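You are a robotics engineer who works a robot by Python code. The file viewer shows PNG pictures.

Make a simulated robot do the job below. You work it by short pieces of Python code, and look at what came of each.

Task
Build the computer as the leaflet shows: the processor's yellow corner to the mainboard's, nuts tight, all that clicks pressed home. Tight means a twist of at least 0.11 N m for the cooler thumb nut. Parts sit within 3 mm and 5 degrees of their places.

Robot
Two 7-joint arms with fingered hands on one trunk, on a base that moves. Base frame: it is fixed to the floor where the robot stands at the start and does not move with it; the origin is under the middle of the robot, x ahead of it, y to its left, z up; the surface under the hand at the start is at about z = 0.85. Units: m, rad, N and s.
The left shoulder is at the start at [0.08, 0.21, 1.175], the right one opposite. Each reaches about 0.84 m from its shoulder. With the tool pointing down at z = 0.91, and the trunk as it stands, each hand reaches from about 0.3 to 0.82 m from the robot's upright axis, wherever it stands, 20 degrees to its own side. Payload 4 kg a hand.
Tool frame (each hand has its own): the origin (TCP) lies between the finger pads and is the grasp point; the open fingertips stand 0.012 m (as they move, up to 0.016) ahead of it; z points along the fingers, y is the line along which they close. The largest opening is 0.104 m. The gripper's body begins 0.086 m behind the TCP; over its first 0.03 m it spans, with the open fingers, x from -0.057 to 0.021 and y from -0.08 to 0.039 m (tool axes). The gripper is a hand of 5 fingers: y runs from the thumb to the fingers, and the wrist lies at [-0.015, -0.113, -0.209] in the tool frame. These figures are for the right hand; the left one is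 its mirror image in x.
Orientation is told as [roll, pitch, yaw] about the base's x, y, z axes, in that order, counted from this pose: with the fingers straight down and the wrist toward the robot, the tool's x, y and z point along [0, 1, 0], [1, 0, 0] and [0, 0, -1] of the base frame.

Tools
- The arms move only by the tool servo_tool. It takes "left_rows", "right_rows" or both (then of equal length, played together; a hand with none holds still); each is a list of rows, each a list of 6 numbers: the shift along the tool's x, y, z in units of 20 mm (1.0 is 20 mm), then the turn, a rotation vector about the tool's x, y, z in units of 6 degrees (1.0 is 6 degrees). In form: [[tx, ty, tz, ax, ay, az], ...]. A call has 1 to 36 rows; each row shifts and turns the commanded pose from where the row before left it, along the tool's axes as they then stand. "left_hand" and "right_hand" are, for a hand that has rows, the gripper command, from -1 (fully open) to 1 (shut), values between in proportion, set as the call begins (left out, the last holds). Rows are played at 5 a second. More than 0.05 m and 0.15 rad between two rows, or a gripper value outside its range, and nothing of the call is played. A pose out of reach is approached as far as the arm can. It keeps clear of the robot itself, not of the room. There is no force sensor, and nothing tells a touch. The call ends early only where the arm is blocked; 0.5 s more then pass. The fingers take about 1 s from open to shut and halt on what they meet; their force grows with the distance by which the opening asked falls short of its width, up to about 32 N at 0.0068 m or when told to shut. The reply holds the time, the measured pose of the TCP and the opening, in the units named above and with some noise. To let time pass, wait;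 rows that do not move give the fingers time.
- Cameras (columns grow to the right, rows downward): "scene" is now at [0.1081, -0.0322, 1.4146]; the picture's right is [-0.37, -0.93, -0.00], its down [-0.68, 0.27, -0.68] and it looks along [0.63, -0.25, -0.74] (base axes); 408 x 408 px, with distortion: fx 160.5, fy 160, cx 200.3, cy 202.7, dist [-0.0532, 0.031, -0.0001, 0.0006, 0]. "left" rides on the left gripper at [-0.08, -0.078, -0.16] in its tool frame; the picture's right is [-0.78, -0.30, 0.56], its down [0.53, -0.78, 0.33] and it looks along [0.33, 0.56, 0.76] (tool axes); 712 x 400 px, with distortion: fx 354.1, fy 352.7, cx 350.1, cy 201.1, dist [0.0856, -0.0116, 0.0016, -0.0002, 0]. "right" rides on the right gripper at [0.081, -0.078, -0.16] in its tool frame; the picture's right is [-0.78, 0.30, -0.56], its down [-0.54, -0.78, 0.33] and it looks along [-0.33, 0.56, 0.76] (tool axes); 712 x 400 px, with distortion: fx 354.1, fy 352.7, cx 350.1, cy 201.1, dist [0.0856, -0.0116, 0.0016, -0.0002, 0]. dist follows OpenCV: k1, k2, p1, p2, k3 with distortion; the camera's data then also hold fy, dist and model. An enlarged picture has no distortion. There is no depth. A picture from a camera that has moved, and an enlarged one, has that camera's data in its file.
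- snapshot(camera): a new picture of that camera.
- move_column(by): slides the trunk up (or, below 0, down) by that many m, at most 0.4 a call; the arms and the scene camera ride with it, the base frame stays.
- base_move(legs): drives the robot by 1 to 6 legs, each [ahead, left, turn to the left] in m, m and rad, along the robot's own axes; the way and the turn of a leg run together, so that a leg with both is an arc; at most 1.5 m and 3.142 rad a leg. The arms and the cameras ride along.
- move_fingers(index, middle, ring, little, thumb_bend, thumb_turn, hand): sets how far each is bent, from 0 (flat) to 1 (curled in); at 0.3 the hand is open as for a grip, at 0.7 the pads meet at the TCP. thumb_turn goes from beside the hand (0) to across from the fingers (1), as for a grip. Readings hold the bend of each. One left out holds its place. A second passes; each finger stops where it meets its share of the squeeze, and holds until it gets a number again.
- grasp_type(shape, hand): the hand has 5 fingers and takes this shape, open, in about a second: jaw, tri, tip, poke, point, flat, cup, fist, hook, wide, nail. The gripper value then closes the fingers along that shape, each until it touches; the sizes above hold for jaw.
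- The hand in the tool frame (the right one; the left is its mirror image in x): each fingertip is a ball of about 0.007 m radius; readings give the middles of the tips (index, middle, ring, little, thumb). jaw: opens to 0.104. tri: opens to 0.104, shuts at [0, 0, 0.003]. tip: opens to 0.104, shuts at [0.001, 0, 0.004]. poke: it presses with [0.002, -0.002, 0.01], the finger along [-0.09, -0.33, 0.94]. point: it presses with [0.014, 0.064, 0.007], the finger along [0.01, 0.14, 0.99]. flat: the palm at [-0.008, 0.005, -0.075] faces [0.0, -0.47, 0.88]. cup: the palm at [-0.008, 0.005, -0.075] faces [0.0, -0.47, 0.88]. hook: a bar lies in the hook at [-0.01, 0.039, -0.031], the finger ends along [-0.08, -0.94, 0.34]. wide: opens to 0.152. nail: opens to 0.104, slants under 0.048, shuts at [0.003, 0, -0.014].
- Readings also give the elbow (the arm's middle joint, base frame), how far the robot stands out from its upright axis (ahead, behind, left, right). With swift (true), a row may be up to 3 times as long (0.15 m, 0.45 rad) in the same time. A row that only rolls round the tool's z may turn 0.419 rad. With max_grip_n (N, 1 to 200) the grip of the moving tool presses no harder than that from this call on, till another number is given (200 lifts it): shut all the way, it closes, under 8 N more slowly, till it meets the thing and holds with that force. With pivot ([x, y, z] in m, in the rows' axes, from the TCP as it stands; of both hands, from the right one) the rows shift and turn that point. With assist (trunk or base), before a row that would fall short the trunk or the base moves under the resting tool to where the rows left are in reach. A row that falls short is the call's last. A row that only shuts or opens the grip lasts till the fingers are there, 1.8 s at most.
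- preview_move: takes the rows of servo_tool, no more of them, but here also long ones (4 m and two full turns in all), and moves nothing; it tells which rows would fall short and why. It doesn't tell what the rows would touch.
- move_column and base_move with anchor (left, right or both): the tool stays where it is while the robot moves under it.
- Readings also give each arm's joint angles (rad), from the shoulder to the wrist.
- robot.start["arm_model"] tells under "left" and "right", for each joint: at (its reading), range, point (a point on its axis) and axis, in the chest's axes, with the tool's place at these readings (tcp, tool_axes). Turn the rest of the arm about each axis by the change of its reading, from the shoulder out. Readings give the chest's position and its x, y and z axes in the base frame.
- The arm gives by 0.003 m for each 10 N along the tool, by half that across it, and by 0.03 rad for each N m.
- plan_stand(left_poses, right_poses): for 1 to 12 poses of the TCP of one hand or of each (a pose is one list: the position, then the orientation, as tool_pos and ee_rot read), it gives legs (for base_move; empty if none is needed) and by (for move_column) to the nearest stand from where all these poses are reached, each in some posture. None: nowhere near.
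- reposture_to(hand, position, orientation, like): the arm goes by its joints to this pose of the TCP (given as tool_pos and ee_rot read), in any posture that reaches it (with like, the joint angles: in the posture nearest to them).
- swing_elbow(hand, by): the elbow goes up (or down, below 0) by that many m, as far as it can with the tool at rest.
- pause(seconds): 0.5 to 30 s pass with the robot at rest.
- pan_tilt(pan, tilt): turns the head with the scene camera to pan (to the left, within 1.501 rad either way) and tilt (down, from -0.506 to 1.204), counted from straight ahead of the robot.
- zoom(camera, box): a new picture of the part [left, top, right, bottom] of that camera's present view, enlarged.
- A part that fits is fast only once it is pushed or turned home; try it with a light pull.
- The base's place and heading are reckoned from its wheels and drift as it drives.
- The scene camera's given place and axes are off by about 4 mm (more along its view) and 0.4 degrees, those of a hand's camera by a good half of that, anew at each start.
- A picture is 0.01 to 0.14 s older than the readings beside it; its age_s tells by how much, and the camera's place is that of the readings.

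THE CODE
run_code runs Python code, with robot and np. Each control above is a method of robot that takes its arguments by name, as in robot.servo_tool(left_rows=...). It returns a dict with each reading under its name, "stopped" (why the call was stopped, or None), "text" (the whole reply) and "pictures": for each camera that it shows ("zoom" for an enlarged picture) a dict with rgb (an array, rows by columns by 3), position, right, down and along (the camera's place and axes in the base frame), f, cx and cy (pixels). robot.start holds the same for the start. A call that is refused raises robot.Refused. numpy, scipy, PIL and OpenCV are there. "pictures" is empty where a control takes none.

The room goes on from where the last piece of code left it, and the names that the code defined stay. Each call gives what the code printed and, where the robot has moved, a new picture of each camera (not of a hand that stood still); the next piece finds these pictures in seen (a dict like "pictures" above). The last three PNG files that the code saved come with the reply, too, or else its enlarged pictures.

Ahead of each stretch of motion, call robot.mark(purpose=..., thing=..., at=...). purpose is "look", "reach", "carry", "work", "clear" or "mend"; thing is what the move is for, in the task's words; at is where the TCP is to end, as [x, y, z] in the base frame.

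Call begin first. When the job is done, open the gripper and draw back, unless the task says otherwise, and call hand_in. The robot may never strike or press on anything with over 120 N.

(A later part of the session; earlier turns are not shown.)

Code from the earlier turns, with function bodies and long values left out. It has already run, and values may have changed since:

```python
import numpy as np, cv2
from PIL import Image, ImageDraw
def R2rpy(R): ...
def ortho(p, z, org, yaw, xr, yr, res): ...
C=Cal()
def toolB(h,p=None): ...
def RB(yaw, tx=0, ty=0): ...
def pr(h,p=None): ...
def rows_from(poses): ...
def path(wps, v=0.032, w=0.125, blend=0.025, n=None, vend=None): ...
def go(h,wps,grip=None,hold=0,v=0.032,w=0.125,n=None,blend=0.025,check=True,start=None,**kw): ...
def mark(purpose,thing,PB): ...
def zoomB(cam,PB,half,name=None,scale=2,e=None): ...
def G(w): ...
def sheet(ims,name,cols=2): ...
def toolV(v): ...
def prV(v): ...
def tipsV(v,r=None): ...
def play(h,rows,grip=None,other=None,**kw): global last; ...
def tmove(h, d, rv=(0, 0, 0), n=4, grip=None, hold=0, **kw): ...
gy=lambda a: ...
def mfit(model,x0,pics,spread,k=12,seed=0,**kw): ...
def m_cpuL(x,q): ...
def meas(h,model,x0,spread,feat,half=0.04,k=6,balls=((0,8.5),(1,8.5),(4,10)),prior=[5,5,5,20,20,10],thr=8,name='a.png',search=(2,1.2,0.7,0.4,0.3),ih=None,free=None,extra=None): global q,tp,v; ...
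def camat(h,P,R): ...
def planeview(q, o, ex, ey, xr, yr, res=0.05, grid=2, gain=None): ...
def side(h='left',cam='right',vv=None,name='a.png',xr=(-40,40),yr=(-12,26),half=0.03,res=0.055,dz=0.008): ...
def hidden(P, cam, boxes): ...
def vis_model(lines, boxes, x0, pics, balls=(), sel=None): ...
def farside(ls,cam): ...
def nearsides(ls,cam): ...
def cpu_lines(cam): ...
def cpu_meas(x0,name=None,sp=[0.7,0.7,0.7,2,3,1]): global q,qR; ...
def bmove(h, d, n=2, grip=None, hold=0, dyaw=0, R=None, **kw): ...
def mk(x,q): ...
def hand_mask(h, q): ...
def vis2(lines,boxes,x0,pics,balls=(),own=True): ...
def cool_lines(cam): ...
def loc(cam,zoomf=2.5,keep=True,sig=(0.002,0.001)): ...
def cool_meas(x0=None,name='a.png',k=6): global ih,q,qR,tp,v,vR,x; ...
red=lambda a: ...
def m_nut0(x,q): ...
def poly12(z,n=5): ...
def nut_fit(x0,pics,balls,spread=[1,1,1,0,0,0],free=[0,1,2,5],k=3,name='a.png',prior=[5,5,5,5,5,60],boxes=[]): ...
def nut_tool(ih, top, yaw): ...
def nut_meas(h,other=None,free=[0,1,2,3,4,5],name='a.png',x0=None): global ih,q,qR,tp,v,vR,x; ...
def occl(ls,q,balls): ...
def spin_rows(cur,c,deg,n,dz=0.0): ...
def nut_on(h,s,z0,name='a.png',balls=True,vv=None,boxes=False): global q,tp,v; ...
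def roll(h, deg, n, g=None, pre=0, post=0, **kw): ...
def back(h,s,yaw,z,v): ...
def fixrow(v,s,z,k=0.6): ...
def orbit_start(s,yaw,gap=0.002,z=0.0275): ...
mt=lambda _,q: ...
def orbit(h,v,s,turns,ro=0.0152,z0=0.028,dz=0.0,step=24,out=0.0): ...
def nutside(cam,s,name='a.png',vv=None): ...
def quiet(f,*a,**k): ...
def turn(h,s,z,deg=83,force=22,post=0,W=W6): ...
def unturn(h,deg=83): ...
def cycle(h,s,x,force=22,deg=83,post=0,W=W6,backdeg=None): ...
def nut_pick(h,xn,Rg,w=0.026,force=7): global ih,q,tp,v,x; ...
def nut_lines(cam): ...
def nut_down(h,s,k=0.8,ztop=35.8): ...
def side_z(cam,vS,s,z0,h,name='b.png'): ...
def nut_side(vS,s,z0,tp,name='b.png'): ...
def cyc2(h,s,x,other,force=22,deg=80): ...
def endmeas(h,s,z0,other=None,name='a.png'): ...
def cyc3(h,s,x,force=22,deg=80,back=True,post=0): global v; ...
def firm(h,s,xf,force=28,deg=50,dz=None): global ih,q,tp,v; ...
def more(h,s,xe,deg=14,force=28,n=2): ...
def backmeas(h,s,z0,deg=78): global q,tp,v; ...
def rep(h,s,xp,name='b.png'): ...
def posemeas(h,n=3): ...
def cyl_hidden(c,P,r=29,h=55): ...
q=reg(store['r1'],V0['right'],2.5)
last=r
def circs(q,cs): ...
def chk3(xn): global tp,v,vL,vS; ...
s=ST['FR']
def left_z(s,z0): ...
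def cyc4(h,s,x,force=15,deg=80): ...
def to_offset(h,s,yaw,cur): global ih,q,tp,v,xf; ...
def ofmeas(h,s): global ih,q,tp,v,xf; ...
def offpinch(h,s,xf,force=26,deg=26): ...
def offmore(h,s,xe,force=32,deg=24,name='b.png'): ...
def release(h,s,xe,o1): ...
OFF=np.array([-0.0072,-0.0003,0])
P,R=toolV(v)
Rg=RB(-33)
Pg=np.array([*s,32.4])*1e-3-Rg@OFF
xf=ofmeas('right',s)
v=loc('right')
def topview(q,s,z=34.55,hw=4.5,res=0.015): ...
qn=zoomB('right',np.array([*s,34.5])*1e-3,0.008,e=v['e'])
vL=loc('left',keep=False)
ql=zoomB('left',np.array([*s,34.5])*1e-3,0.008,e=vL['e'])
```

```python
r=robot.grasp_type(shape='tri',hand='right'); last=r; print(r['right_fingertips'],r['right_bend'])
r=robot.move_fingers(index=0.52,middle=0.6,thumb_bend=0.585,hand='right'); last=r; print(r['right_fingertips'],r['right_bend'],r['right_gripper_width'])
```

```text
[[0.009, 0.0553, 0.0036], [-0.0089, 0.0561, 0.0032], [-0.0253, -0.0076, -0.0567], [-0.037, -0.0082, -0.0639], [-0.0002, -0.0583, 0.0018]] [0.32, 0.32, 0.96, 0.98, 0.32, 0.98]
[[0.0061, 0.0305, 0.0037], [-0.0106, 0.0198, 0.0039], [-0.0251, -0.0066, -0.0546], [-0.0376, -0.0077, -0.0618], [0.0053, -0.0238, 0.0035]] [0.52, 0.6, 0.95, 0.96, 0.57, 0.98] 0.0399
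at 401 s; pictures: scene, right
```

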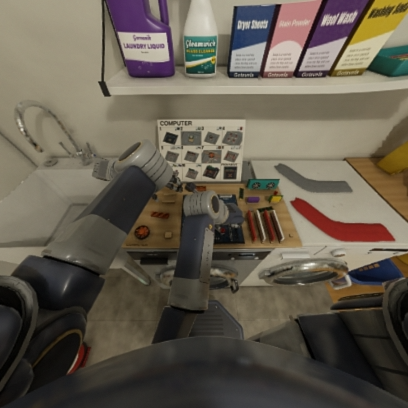

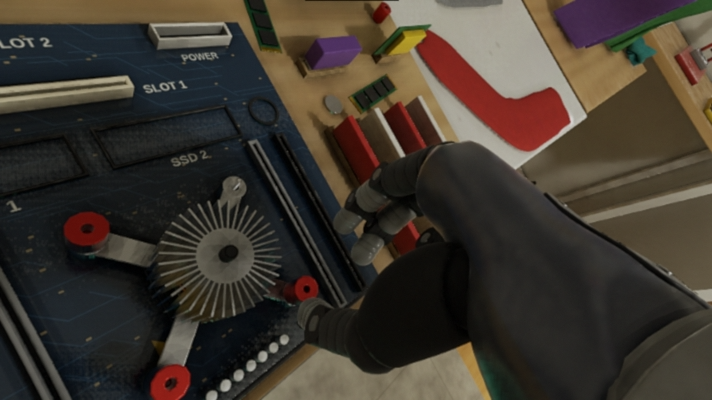

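```python
OFF=np.array([-0.0052,0.0,0])
v=loc('right'); P,R=toolV(v); Rg=RB(-28); Pg=np.array([*s,32.6])*1e-3-Rg@OFF
mark('work','cooler thumb nut',Pg)
go('right',[(Pg+[0,0,0.02],Rg),(Pg,Rg)],start=(P,R),blend=0.01,v=0.015,check=False); print(last['right_fingertips'],last['right_bend'])
xf=ofmeas('right',s)
```

```text
right pads 30 rms 1.03 e [-2.11  4.51  7.34 -1.48 -2.18  1.35]
t 403.0 stopped None right w 0.0397 q [-1.766, 1.052, 1.674, 1.977, -1.236, -1.061, 0.305] elbowB [-0.435  0.082  0.199]
right B mm [-38.58 -37.53  34.12] rpy [ -0.03  -0.12 -27.46]
[[0.0061, 0.0305, 0.0037], [-0.0106, 0.0198, 0.0039], [-0.0251, -0.0066, -0.0546], [-0.0376, -0.0077, -0.0618], [0.0053, -0.0238, 0.0035]] [0.52, 0.6, 0.95, 0.96, 0.58, 0.98]
right pads 31 rms 0.83 e [-5.28  2.17  6.63 -1.01 -3.78  1.41]
right by pads: B mm [-35.45 -37.16  33.66] rpy [ -0.    -0.07 -27.96]
nut [-40.   -40.    34.72   0.     0.    15.71] sd [0.02 0.68] inl 94
in hand mm [-4.64 -2.68 -1.06] rot [ 0.05  0.05 43.66]
at 403 s; pictures: scene, right, a.png
```

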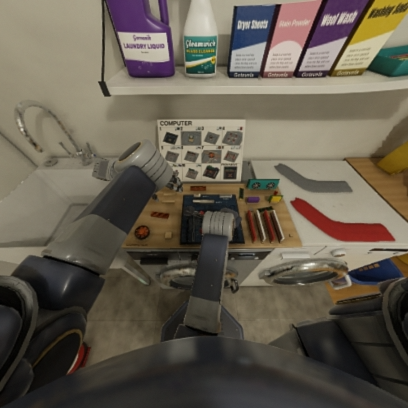

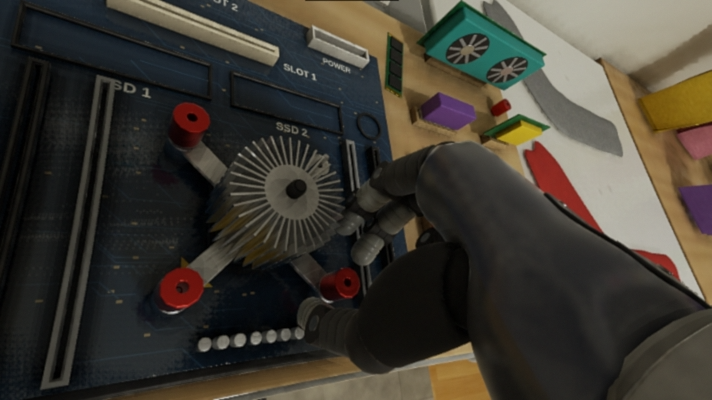

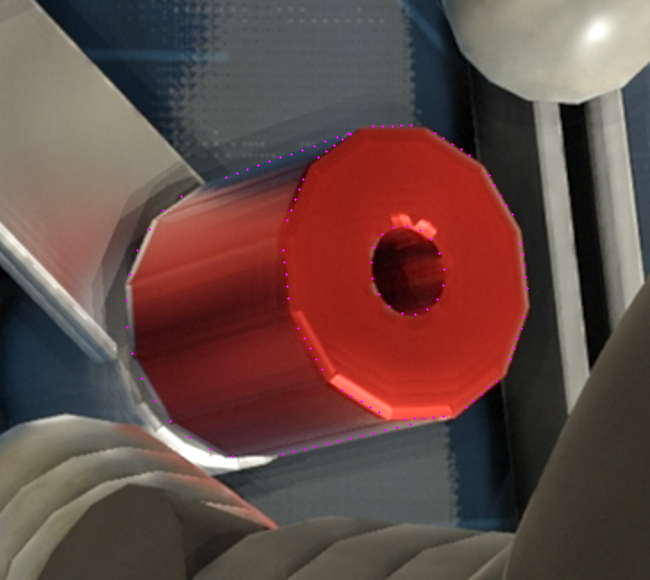

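```python
tmove('right',[0,-2.0,1.0],n=1)
r=robot.move_fingers(middle=0.625,thumb_bend=0.625,thumb_turn=1.0,hand='right'); last=r; print(r['right_fingertips'],r['right_bend'])
xf=ofmeas('right',s); o0=posemeas('right',1); q_before=zoomB('right',np.array([*s,34.5])*1e-3,0.008,e=v['e'])
```

```text
t 403.5 stopped None right w 0.0397 q [-1.777, 1.051, 1.681, 1.979, -1.237, -1.059, 0.314] elbowB [-0.439  0.081  0.201]
right B mm [-41.48 -34.77  31.32] rpy [  0.09  -0.03 -27.49]
[[0.0061, 0.0305, 0.0037], [-0.0106, 0.0159, 0.0046], [-0.0251, -0.0066, -0.0546], [-0.0376, -0.0077, -0.0618], [-0.0005, -0.019, 0.0024]] [0.52, 0.62, 0.95, 0.96, 0.61, 1.0]
right pads 29 rms 0.77 e [-5.18  4.55  6.99  0.82 -4.23  1.97]
right by pads: B mm [-37.79 -36.48  31.94] rpy [  0.01  -0.05 -28.04]
nut [-40.   -40.    34.68   0.     0.    12.98] sd [0.02 0.79] inl 88
in hand mm [-4.14 -0.29 -2.74] rot [ 0.02  0.05 41.02]
[[-37.793 -36.481  31.944   0.013  -0.054 -28.042  29.   ]]
at 404 s; pictures: scene, right, a.png
```

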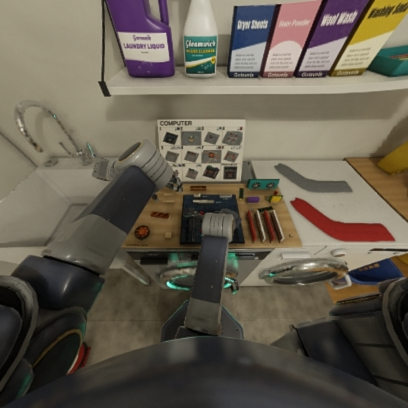

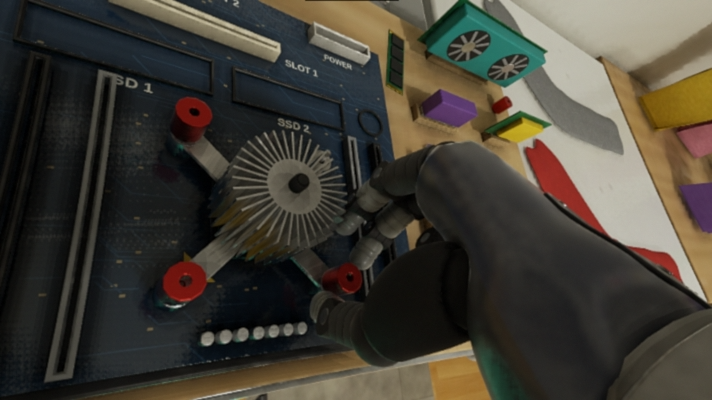

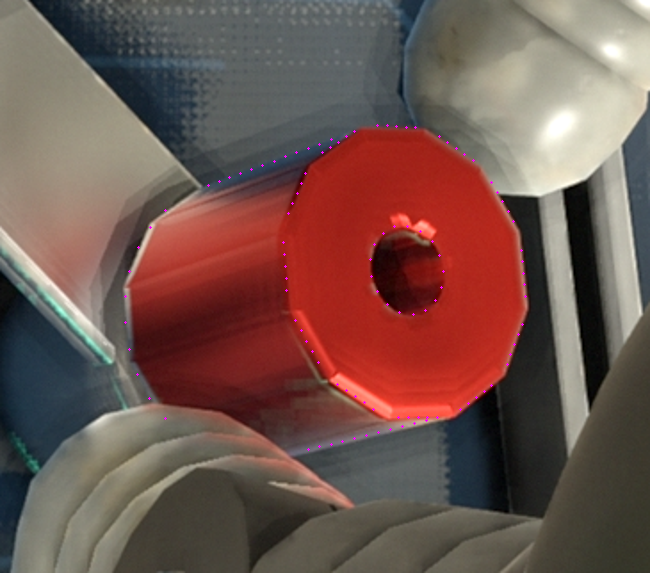

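```python
quiet(tmove,'right',[1.1,0,-0.3],n=1)
o0=posemeas('right',1)
r=robot.move_fingers(middle=0.78,thumb_bend=0.76,hand='right'); last=r; print(r['right_fingertips'],r['right_bend'])
o1=posemeas('right',1)
def twist(ofree,oload,s):
    d=ofree.mean(0)-oload.mean(0); R=RB(oload[0,5]); dt=d[:3]@R
    F=dt[:2]/0.15; r_=(np.array([*(oload[0,:2]-s),0])@R)[:2]; tt=-np.radians(d[5])/0.03
    print('shift tool mm',np.round(dt,2),'rot deg',d[3:6].round(3),'torque about TCP %.3f, about nut %.3f'%(tt,tt+(r_[0]*F[1]-r_[1]*F[0])/1000))
twist(o0,o1,s); xe=rep('right',s,xf,'a.png')
```

```text
[[-37.754 -36.337  32.231  -0.002  -0.059 -28.057  30.   ]]
[[0.0068, 0.0313, 0.0041], [-0.0057, 0.0134, 0.0021], [-0.0251, -0.0066, -0.0546], [-0.0376, -0.0077, -0.0618], [0.0027, -0.0092, 0.0029]] [0.51, 0.67, 0.95, 0.96, 0.71, 1.0]
[[-40.578 -38.308  32.481  -0.411   0.062 -28.308  29.   ]]
shift tool mm [3.07 1.55 0.25] rot deg [ 0.409 -0.121  0.251] torque about TCP -0.146, about nut -0.106
t 406.1 w 25.2 [-40.6 -38.3  32.5] yaw -28.3 n 29 | z 34.60 ph 13.4 dph 0.4 nut in hand [-1.2  1.3 -2.1] tips [[6.8, 31.3, 4.1], [-5.7, 13.4, 2.1], [2.7, -9.2, 2.9]]
at 406 s; pictures: scene, right, a.png
```

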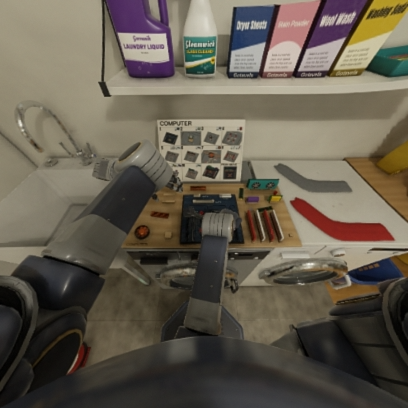

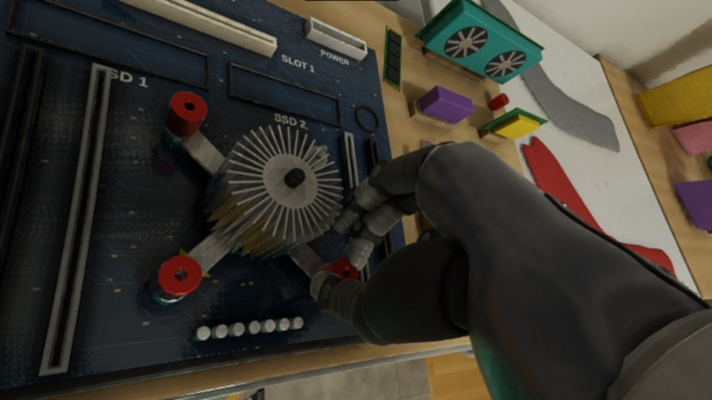

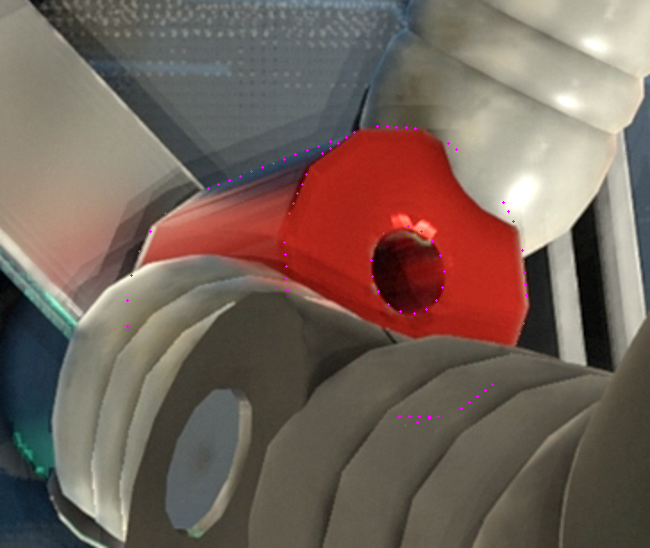

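```python
quiet(play,'right',[[0,0,0,0,0,11/6]]*2,None,pivot=[-0.0043,-0.0003,0])
xe=rep('right',s,xe,'a.png'); print(last['right_bend'])
o1=posemeas('right',1)
vv=quiet(loc,'right',keep=False); qn=zoomB('right',np.array([*s,34.5])*1e-3,0.008,e=vv['e'])
sheet([topview(q_before,s),topview(qn,s)],'b.png')
```

```text
t 406.9 w 27.2 [-37.6 -34.5  32.5] yaw -50.0 n 30 | z 34.61 ph 14.8 dph 1.4 nut in hand [-5.4  2.7 -2.1] tips [[7.4, 32.3, 3.8], [-5.4, 13.8, 1.9], [-3.3, -9.0, 3.7]]
[0.51, 0.66, 0.95, 0.96, 0.71, 1.0]
[[-37.563 -34.474  32.526  -0.016   0.011 -49.984  29.   ]]
at 407 s; pictures: scene, right, a.png, b.png
```

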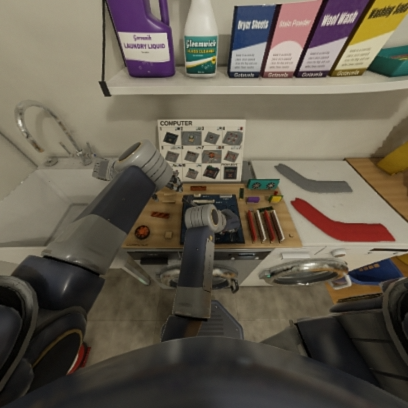

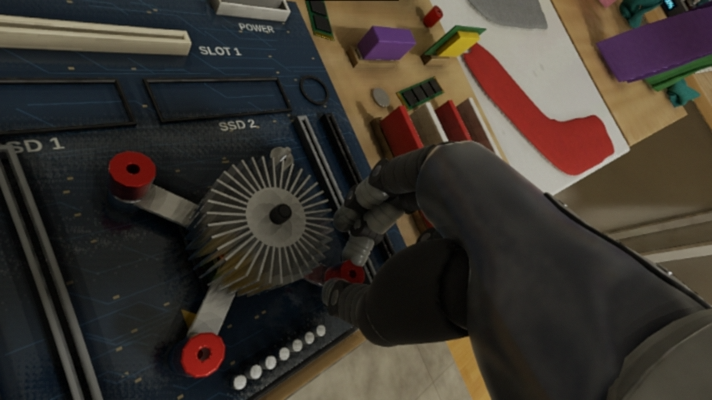

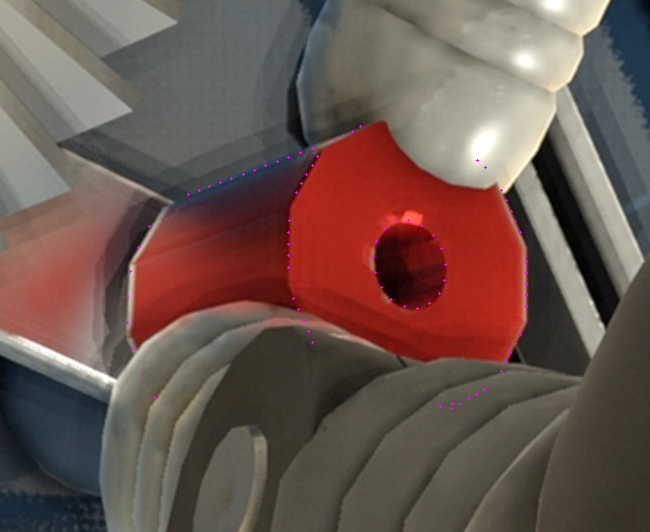

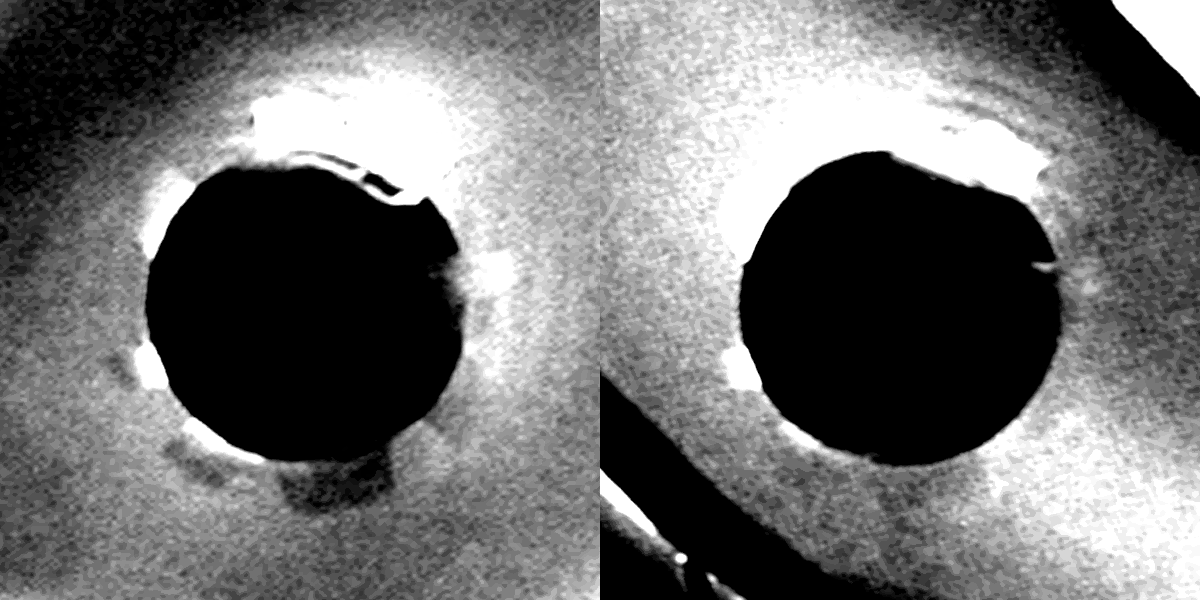

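```python
r=robot.move_fingers(middle=0.6,thumb_bend=0.6,hand='right'); last=r; print(r['right_fingertips'],r['right_bend'])
o2=posemeas('right',1); twist(o2,o1,s); xe=rep('right',s,xe,'a.png')
```

```text
[[0.0057, 0.0315, 0.0035], [-0.0098, 0.0206, 0.003], [-0.0251, -0.0066, -0.0546], [-0.0376, -0.0077, -0.0618], [0.0003, -0.0221, 0.0029]] [0.52, 0.6, 0.95, 0.96, 0.58, 1.0]
[[-36.727 -36.456  32.992   0.039  -0.202 -50.051  27.   ]]
shift tool mm [-0.63  2.06 -0.47] rot deg [ 0.055 -0.213 -0.068] torque about TCP 0.039, about nut 0.102
t 408.0 w 38.1 [-36.7 -36.5  33. ] yaw -50.0 n 28 | z 34.69 ph 17.3 dph 2.5 nut in hand [-4.8  0.6 -1.7] tips [[5.7, 31.5, 3.5], [-9.8, 20.6, 3.0], [0.3, -22.1, 2.9]]
at 408 s; pictures: scene, right, a.png
```

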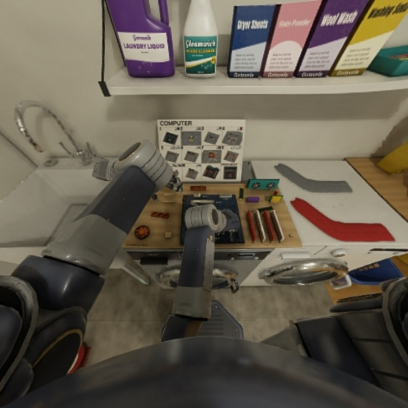

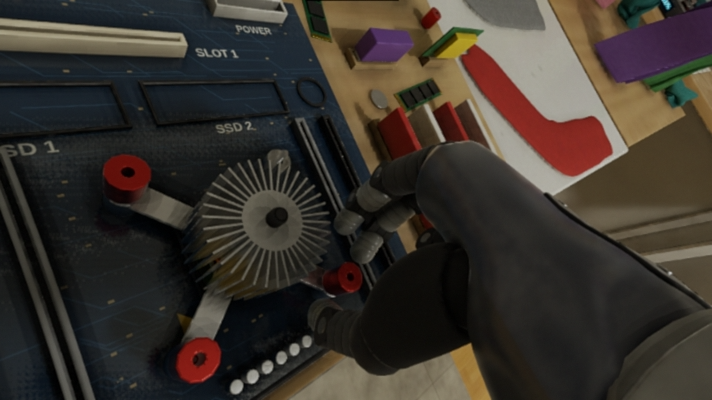

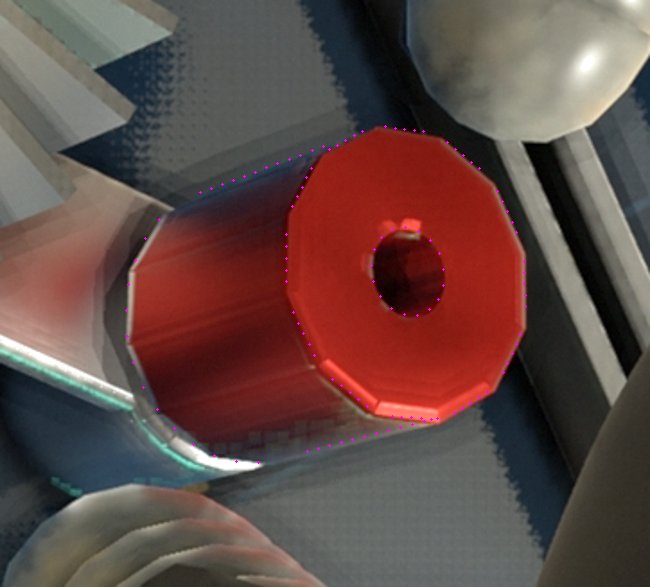

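```python
def qtop(h,s):
    vv=quiet(loc,h,keep=False); return zoomB(h,np.array([*s,34.5])*1e-3,0.008,e=vv['e'])
q_before=qtop('right',s)
quiet(play,'right',[[0.02,0.2,0.02,0,0,0],[0,0.25,0,0,0,0],[0,0.25,0,0,0,0],[0,0.18,0,0,0,0]],G(0.022),max_grip_n=200)
xe=rep('right',s,xe,'a.png'); o1=posemeas('right',1); ft1=np.array(last['right_fingertips'])*1e3; print(last['right_bend'])
sheet([topview(q_before,s),topview(qtop('right',s),s)],'b.png')
```

```text
t 409.3 w 17.7 [-24.7 -49.1  31.9] yaw -50.1 n 30 | z 34.66 ph 14.8 dph -2.5 nut in hand [ -5.9 -16.8  -2.8] tips [[8.9, 17.4, 4.1], [-8.9, 16.3, 3.9], [1.6, -5.4, 0.1]]
[[-24.727 -49.105  31.866  -0.016  -0.138 -50.118  30.   ]]
[0.62, 0.63, 0.96, 0.97, 0.65, 1.0]
at 409 s; pictures: scene, right, a.png, b.png
```

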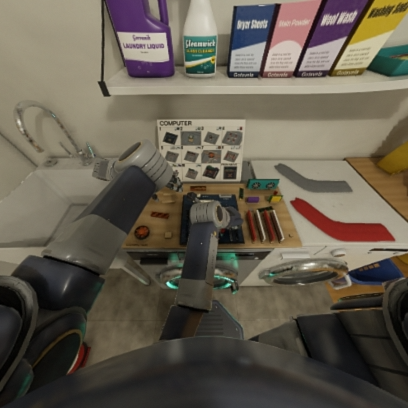

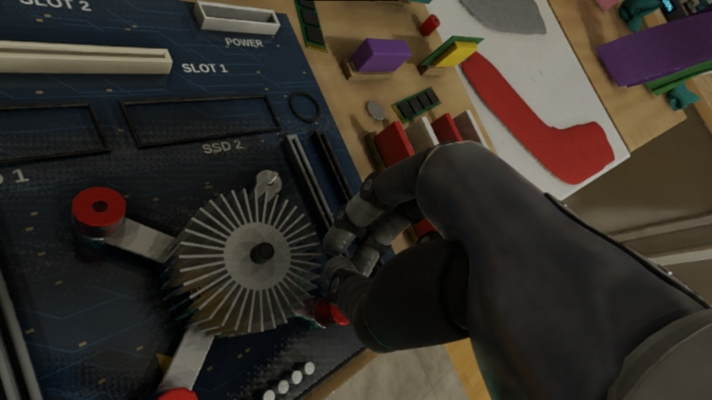

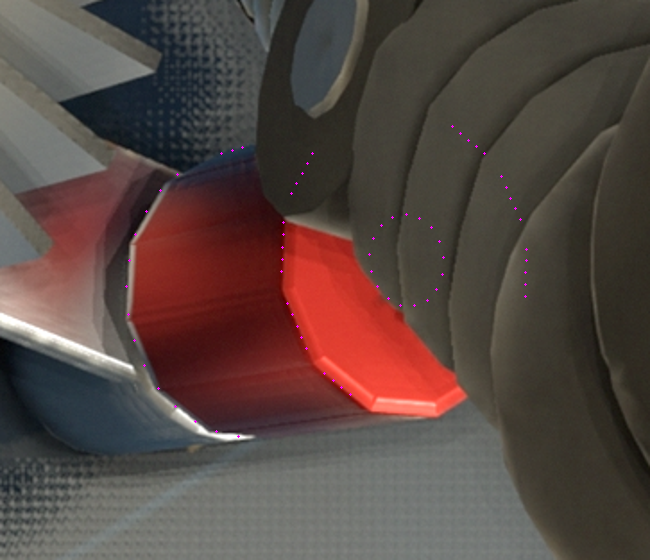

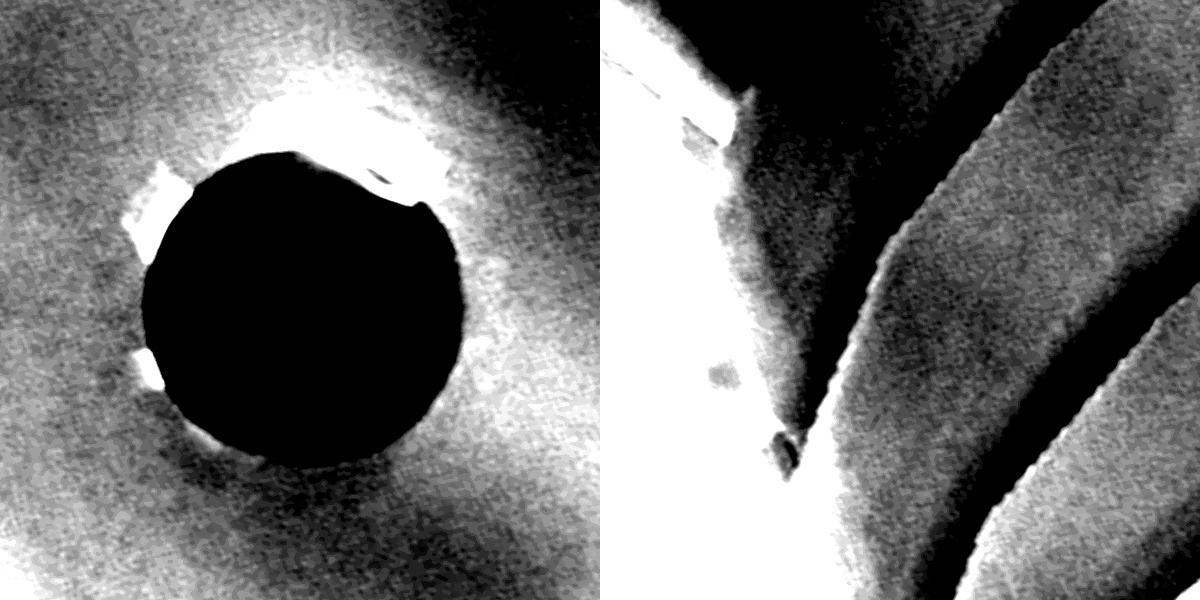

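```python
sel=[w for w in C.views if w['cam']=='right'][-16:]+[w for w in C.views if w['cam']=='left'][-16:]
for w in sel:
    P,R=toolB(w['cam'],w['full']); P2,R2=toolV(w)
    print(w['cam'][0],'read',np.round(P*1e3,2),np.round(np.degrees(R2rpy(R)),2),'pads',np.round(P2*1e3,2),np.round(np.degrees(R2rpy(R2)),2))
print(last['text'][:900])
```

```text
r read [-42.18 -37.79  32.71] [ -0.19   0.05 -92.51] pads [-40.23 -37.74  32.57] [ -0.22  -0.18 -93.05]
r read [-42.83 -34.93  31.63] [  0.03   0.04 -27.07] pads [-40.09 -36.23  32.15] [ -0.08   0.06 -28.45]
r read [-38.83 -34.78  33.85] [ -0.08  -0.08 -53.06] pads [-35.68 -35.64  32.1 ] [ -0.02  -0.09 -53.46]
r read [-36.16 -36.8   32.59] [  0.21  -0.27 -77.07] pads [-35.47 -36.94  32.38] [  0.26  -0.08 -77.55]
r read [-38.68 -37.62  33.53] [ -0.06  -0.1  -77.11] pads [-36.53 -37.98  31.66] [  0.03  -0.2  -77.66]
r read [-38.68 -37.62  33.53] [ -0.06  -0.1  -77.11] pads [-36.52 -37.98  31.69] [  0.02  -0.2  -77.66]
r read [-36.94 -34.39  33.92] [  0.23   0.21 -32.39] pads [-35.3  -34.17  33.73] [  0.27   0.03 -32.88]
r read [-31.03 -38.06  32.69] [  0.08   0.02 -56.37] pads [-29.44 -36.76  31.26] [  0.17   0.   -56.68]
r read [-40.94 -41.95  72.2 ] [  0.12   0.64 -56.41] pads [-38.49 -42.54  71.11] [  0.12   0.45 -56.88]
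r read [-40.76 -41.96  72.51] [  0.12   0.63 -56.37] pads [-38.7  -42.8   71.61] [  0.11   0.45 -56.85]
r read [-38.57 -37.53  34.12] [ -0.03  -0.12 -27.46] pads [-35.45 -37.16  33.67] [ -0.01  -0.07 -27.96]
r read [-41.32 -34.72  31.42] [  0.08  -0.01 -27.48] pads [-37.79 -36.49  31.95] [  0.01  -0.05 -28.04]
r read [-42.57 -36.08  33.03] [ -0.26   0.11 -27.73] pads [-40.58 -38.31  32.47] [ -0.41   0.06 -28.31]
r read [-38.45 -33.56  32.74] [  0.02   0.04 -49.54] pads [-37.56 -34.47  32.53] [ -0.02   0.01 -49.98]
r read [-38.29 -35.44  32.55] [  0.05  -0.14 -49.55] pads [-36.72 -36.46  32.98] [  0.04  -0.2  -50.05]
r read [-26.29 -49.39  33.24] [  0.18  -0.27 -49.65] pads [-24.73 -49.1   31.87] [ -0.02  -0.14 -50.12]
l read [-35.46  48.63  41.3 ] [-0.11 -0.58 65.07] pads [-35.24  47.8   41.92] [-0.19 -0.52 65.06]
l read [-40.36  38.77  47.71] [ 0.32  0.52 65.11] pads [-39.95  38.48  48.21] [ 0.28  0.4  64.63]
l read [-42.34  38.44  32.57] [ 0.38  0.15 50.3 ] pads [-41.68  39.35  32.2 ] [ 0.25  0.24 50.05]
l read [-42.42  37.17  31.84] [-0.18  0.03 35.25] pads [-41.73  38.48  31.88] [-0.13  0.05 34.94]
l read [-43.08  37.08  31.31] [ 0.11 -0.09 25.33] pads [-42.2   37.91  31.13] [ 0.13  0.11 25.49]
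l read [-43.08  37.08  31.31] [ 0.11 -0.09 25.33] pads [-42.2   37.91  31.13] [ 0.13  0.11 25.49]
l read [-46.53  41.24  30.42] [-0.06  0.1  54.97] pads [-45.4   42.53  31.98] [-0.11  0.2  54.51]
l read [-46.    42.03  32.74] [-0.11 -0.04 33.1 ] pads [-44.62  43.63  31.98] [-0.19 -0.07 32.98]
l read [-45.27  45.14  31.72] [-0.29 -0.5  15.39] pads [-43.18  45.47  32.38] [-0.4  -0.36 15.09]
l read [-42.61  43.43  31.63] [-0.25 -0.25 15.18] pads [-41.01  45.33  31.92] [-0.21 -0.22 14.84]
l read [-42.61  43.43  31.63] [-0.25 -0.25 15.18] pads [-41.01  45.33  31.92] [-0.21 -0.22 14.85]
l read [40.5  44.33 47.83] [ -0.23   0.39 -13.75] pads [40.74 45.52 49.99] [ -0.23   0.33 -14.17]
l read [40.46 45.23 30.77] [ -0.06   0.25 -40.22] pads [40.76 46.48 31.76] [ -0.     0.14 -39.17]
l read [49.44 40.31 32.36] [  0.29  -0.02 -67.18] pads [51.46 43.43 31.63] [  0.27  -0.34 -67.44]
l read [51.34 40.64 30.87] [ -0.12   0.06 -67.66] pads [52.6  41.19 31.44] [ -0.11  -0.01 -68.2 ]
l read [ 81.74 169.73 100.17] [  0.14 -29.77 -88.15] pads [ 84.31 170.67 100.08] [  0.24 -29.78 -88.75]
t: 409.3
left_tool_pos: [0.6415, -0.0836, 0.9777]
left_ee_rot: [0.002, -0.521, -1.862]
left_gripper_width: 0.1016
left_shape: jaw
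left_bend: [0.31, 0.3, 0.3, 0.31, 0.3, 0.97]
left_fingertips: [[-0.0064, 0.0595, 0.0019], [0.0111, 0.0585, 0.0038], [0.028, 0.0602, -0.0001], [0.0426, 0.0573, -0.0192], [-0.0003, -0.0585, 0.0013]]
left_joint angles: [-0.23, 1.592, 2.086, 1.148, -1.049, -2.012, -2.398]
left_elbow: [0.4889, -0.0428, 1.2414]
right_tool_pos: [0.4704, -0.2605, 0.9114]
right_ee_rot: [0.003, -0.008, -1.186]
right_gripper_width: 0.0177
right_shape: tri
right_bend: [0.62, 0.63, 0.96, 0.97, 0.65, 1.0]
right_fingertips: [[0.0089, 0.0174, 0.0041], [-0.0089, 0.0163, 0.0039], [-0.0249, -0.0076, -0.0567], [-0.0364, -0.0082, -0.063], [0.0016, -0.0054, 0.0001]]
right_joint angles: [-1.651, 1.094, 1.606, 1.819, -1.541, -1.161, 0.784]
right_elbow: [0.1542, -0.0069, 1.0857]
right joints allow a t
at 409 s; pictures: none, as the robot has not moved
```

```python
mark('mend','cooler thumb nut',[s[0]*1e-3,s[1]*1e-3,0.0326])
quiet(play,'right',[[0,0,-0.35,0,0,0],[0,-0.05,-0.45,0,0,0],[-0.1,-0.35,-0.05,0,0,0],[-0.13,-0.4,0,0,0,0]])
print(last['right_fingertips'])
r=robot.move_fingers(index=0.56,middle=0.56,thumb_bend=0.6,thumb_turn=1.0,hand='right'); last=r; print(r['right_fingertips'],r['right_bend'])
xf=ofmeas('right',s)
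```

```text
[[0.0089, 0.0174, 0.0041], [-0.0088, 0.0173, 0.0042], [-0.0248, -0.0072, -0.0549], [-0.0367, -0.0083, -0.0622], [-0.0009, -0.0203, 0.0035]]
[[0.0057, 0.0241, 0.0034], [-0.0109, 0.0254, 0.0041], [-0.0248, -0.0072, -0.0549], [-0.0367, -0.0083, -0.0622], [0.0002, -0.0213, 0.0032]] [0.56, 0.56, 0.95, 0.96, 0.61, 1.0]
right pads 31 rms 1.30 e [-2.43  4.03  6.8  -0.46 -3.33  0.97]
right by pads: B mm [-39.07 -39.21  48.64] rpy [  0.03  -0.18 -50.03]
nut [-40.   -40.    34.69   0.     0.    16.4 ] sd [0.02 0.67] inl 96
in hand mm [-1.23 -0.03 13.96] rot [ 0.15  0.1  66.43]
at 412 s; pictures: scene, right, a.png
```

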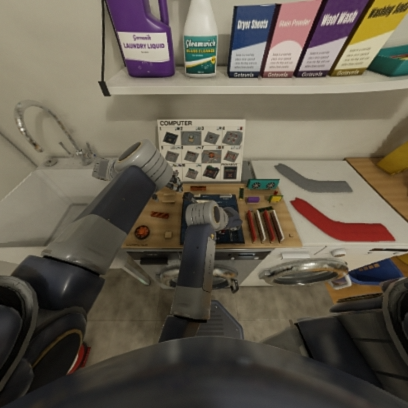

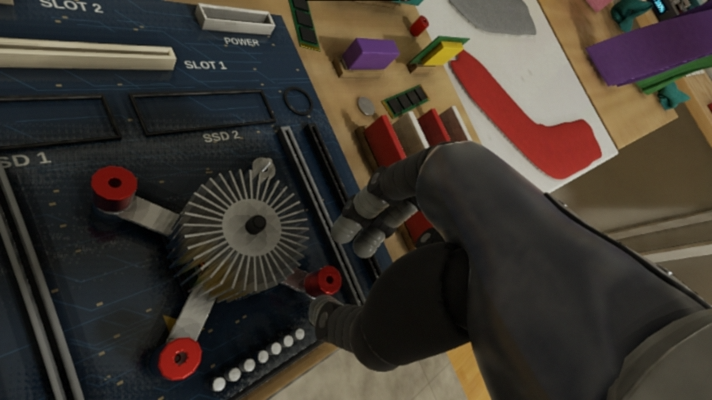

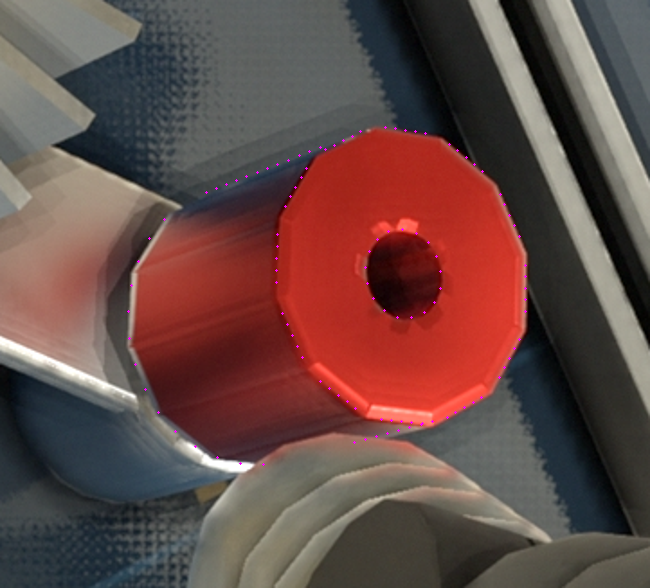

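```python
mark('work','cooler thumb nut',[-0.03,-0.05,0.031])
q_before=qtop('right',s)
quiet(play,'right',[[-0.05,0,0.3,0,0,0],[-0.05,0.1,0.4,0,0,0],[0,0.2,0.15,0,0,0],[0,0.25,0,0,0,0],[0,0.2,0,0,0,0]])
xe=rep('right',s,xf,'a.png'); print(last['right_bend'],'commanded nut in hand (0.8,-15,-3)')
```

```text
t 413.0 w 35.2 [-32.4 -49.7  31.8] yaw -49.9 n 27 | z 34.58 ph 15.4 dph -1.0 nut in hand [  0.5 -12.3  -2.8] tips [[5.7, 24.1, 3.4], [-10.9, 25.4, 4.1], [-0.4, -25.9, 3.6]]
[0.56, 0.56, 0.95, 0.96, 0.57, 1.0] commanded nut in hand (0.8,-15,-3)
at 413 s; pictures: scene, right, a.png
```

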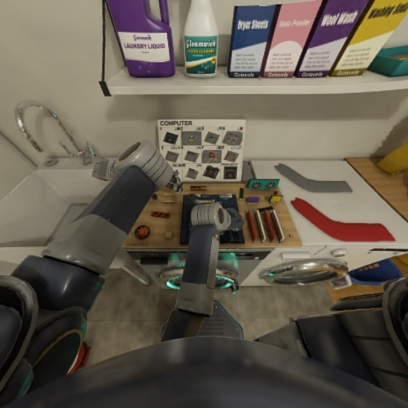

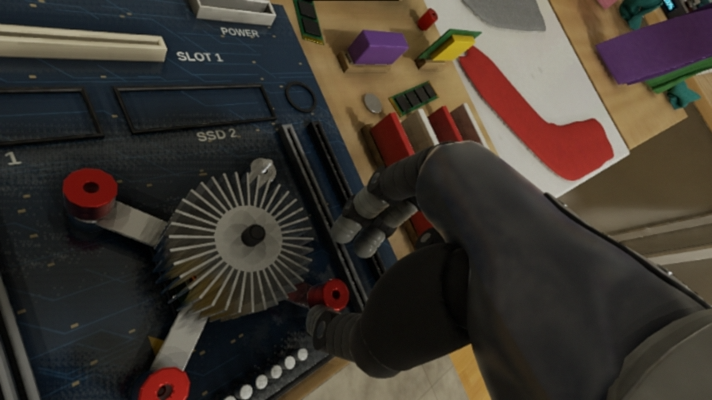

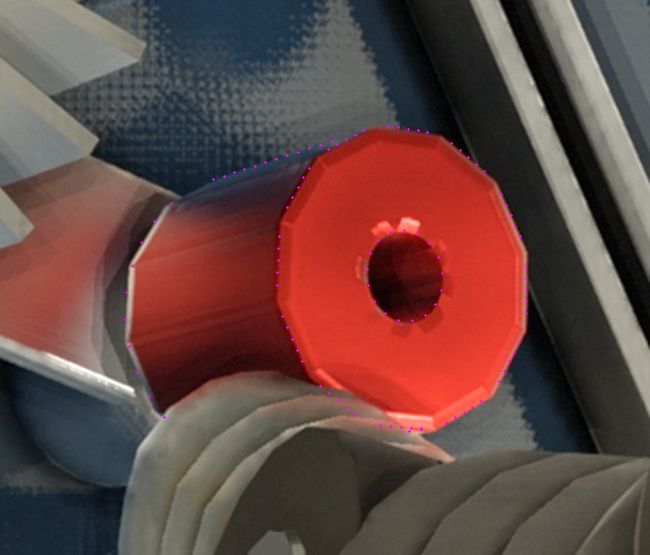

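```python
quiet(play,'right',[[0,0.15,0,0,0,0],[0.03,0.15,0,0,0,0],[0.16,0,0,0,0,0],[0.16,0,0,0,0,0]])
xe=rep('right',s,xe,'a.png'); print(last['right_bend'],'commanded nut in hand (-6.2,-21,-3)')
sheet([topview(q_before,s),topview(qtop('right',s),s)],'b.png')
```

```text
t 414.3 w 17.8 [-33.3 -39.8  32.4] yaw -52.1 n 14 | z 34.77 ph 26.8 dph 11.4 nut in hand [-5.4 -3.8 -2.5] tips [[5.7, 24.1, 3.4], [-10.9, 25.4, 4.1], [7.1, -7.5, -2.6]]
[0.56, 0.56, 0.95, 0.96, 0.61, 0.99] commanded nut in hand (-6.2,-21,-3)
code164:4: RuntimeWarning: divide by zero encountered in divide
  m=np.median(g[(rr>3.4)&(rr<4.2)]); o=np.clip(128+(g-m)/m*900,0,255).astype(np.uint8)
code164:4: RuntimeWarning: invalid value encountered in divide
  m=np.median(g[(rr>3.4)&(rr<4.2)]); o=np.clip(128+(g-m)/m*900,0,255).astype(np.uint8)
code164:4: RuntimeWarning: invalid value encountered in cast
  m=np.median(g[(rr>3.4)&(rr<4.2)]); o=np.clip(128+(g-m)/m*900,0,255).astype(np.uint8)
at 414 s; pictures: scene, right, a.png, b.png
```

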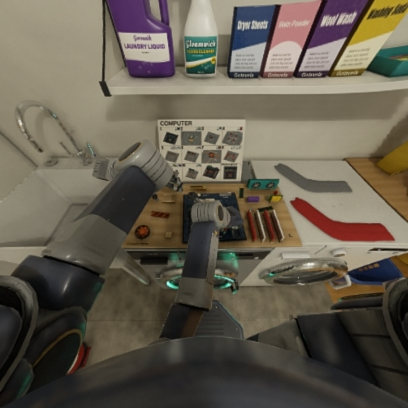

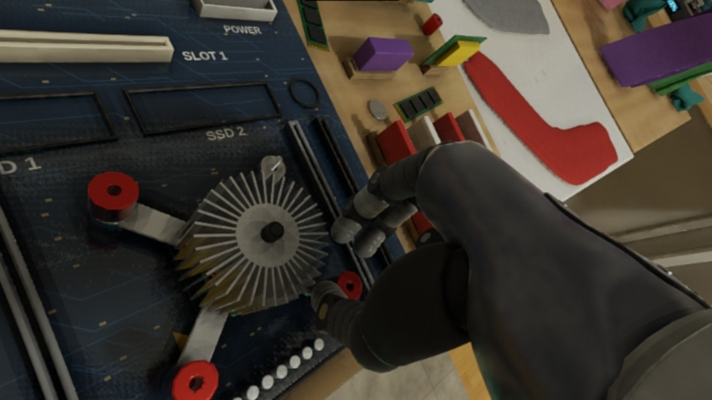

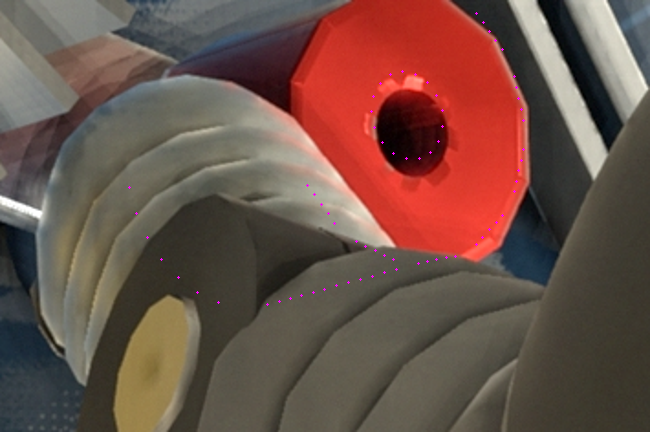

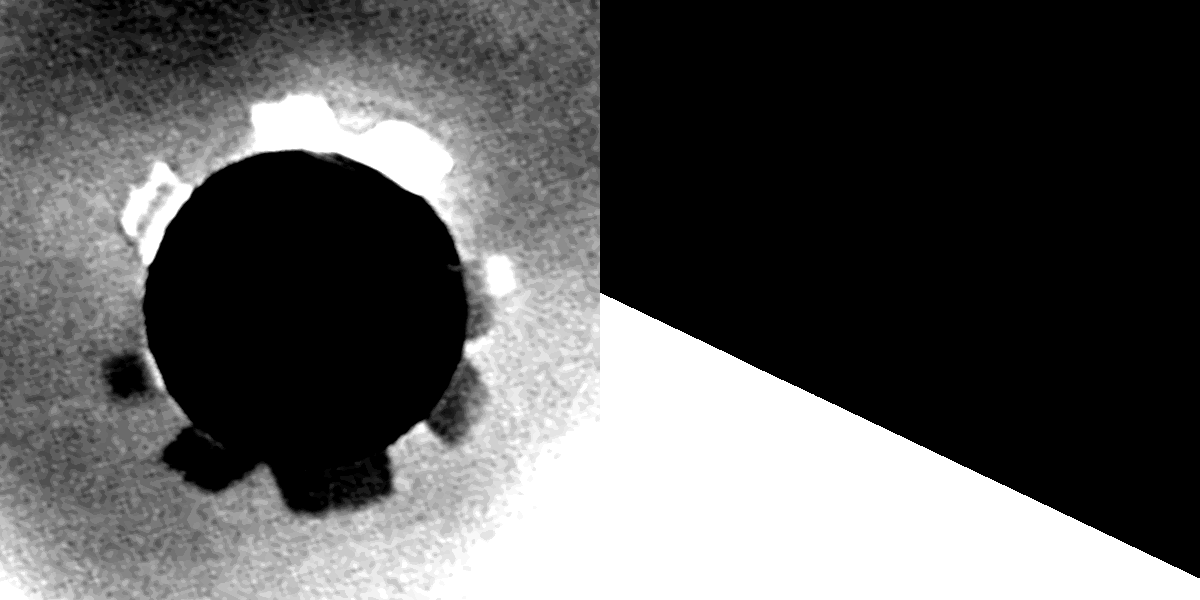

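```python
print(last['stopped']); print(last['text'])
pr('right'); v=loc('right',keep=False); prV(v); print(tipsV(v).round(1))
vL=loc('left',keep=False); qq=zoomB('left',np.array([*s,35])*1e-3,0.04,e=vL['e'],name='a.png')
qq=zoomB('right',np.array([*s,30])*1e-3,0.04,name='b.png')
```

```text
None
t: 414.3
left_tool_pos: [0.6419, -0.0831, 0.9773]
left_ee_rot: [0.002, -0.523, -1.862]
left_gripper_width: 0.1016
left_shape: jaw
left_bend: [0.31, 0.3, 0.3, 0.31, 0.3, 0.97]
left_fingertips: [[-0.0064, 0.0595, 0.0019], [0.0111, 0.0585, 0.0038], [0.028, 0.0602, -0.0001], [0.0426, 0.0573, -0.0192], [-0.0003, -0.0585, 0.0013]]
left_joint angles: [-0.229, 1.592, 2.086, 1.143, -1.047, -2.011, -2.393]
left_elbow: [0.4884, -0.0445, 1.2419]
right_tool_pos: [0.4725, -0.2617, 0.911]
right_ee_rot: [0.001, -0.002, -1.185]
right_gripper_width: 0.0178
right_shape: fingers
right_bend: [0.56, 0.56, 0.95, 0.96, 0.61, 0.99]
right_fingertips: [[0.0057, 0.0241, 0.0034], [-0.0109, 0.0254, 0.0041], [-0.0248, -0.0072, -0.0549], [-0.0367, -0.0083, -0.0622], [0.0071, -0.0075, -0.0026]]
right_joint angles: [-1.637, 1.094, 1.606, 1.813, -1.532, -1.159, 0.77]
right_elbow: [0.157, -0.0051, 1.0872]
right joints allow a turn about the tool's z of: [2.443, -2.094]
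trunk travel left (down, up): [-0.6, 0.24]
robot x, y, heading: [0.0979, -0.048, -0.327]
stands out: [0.586, 0.27, 0.392, 0.283]
chest position: [0.103, -0.0436, 1.2239]
chest axes: [[0.9474, -0.32, -0.002], [0.32, 0.9474, -0.0015], [0.0024, 0.0008, 1.0]]
head pan, tilt: [-0.002, 0.901]
right B mm [-24.6  -50.75  32.94] rpy [ -0.08  -0.08 -49.57]
right pads 14 rms 46.74 e [ 1.97 30.3  46.27 -8.75 11.28 -7.78]
right by pads: B mm [-33.34 -39.78  32.44] rpy [  0.13  -1.98 -52.11]
[[-14.  -55.4  29.9]
 [-26.3 -66.6  29.2]
 [-58.6 -47.9  87. ]
 [-68.8 -54.2  94.2]
 [-32.4 -29.4  34.8]]
left pads 3 (pose from readings)
at 414 s; pictures: a.png, b.png
```

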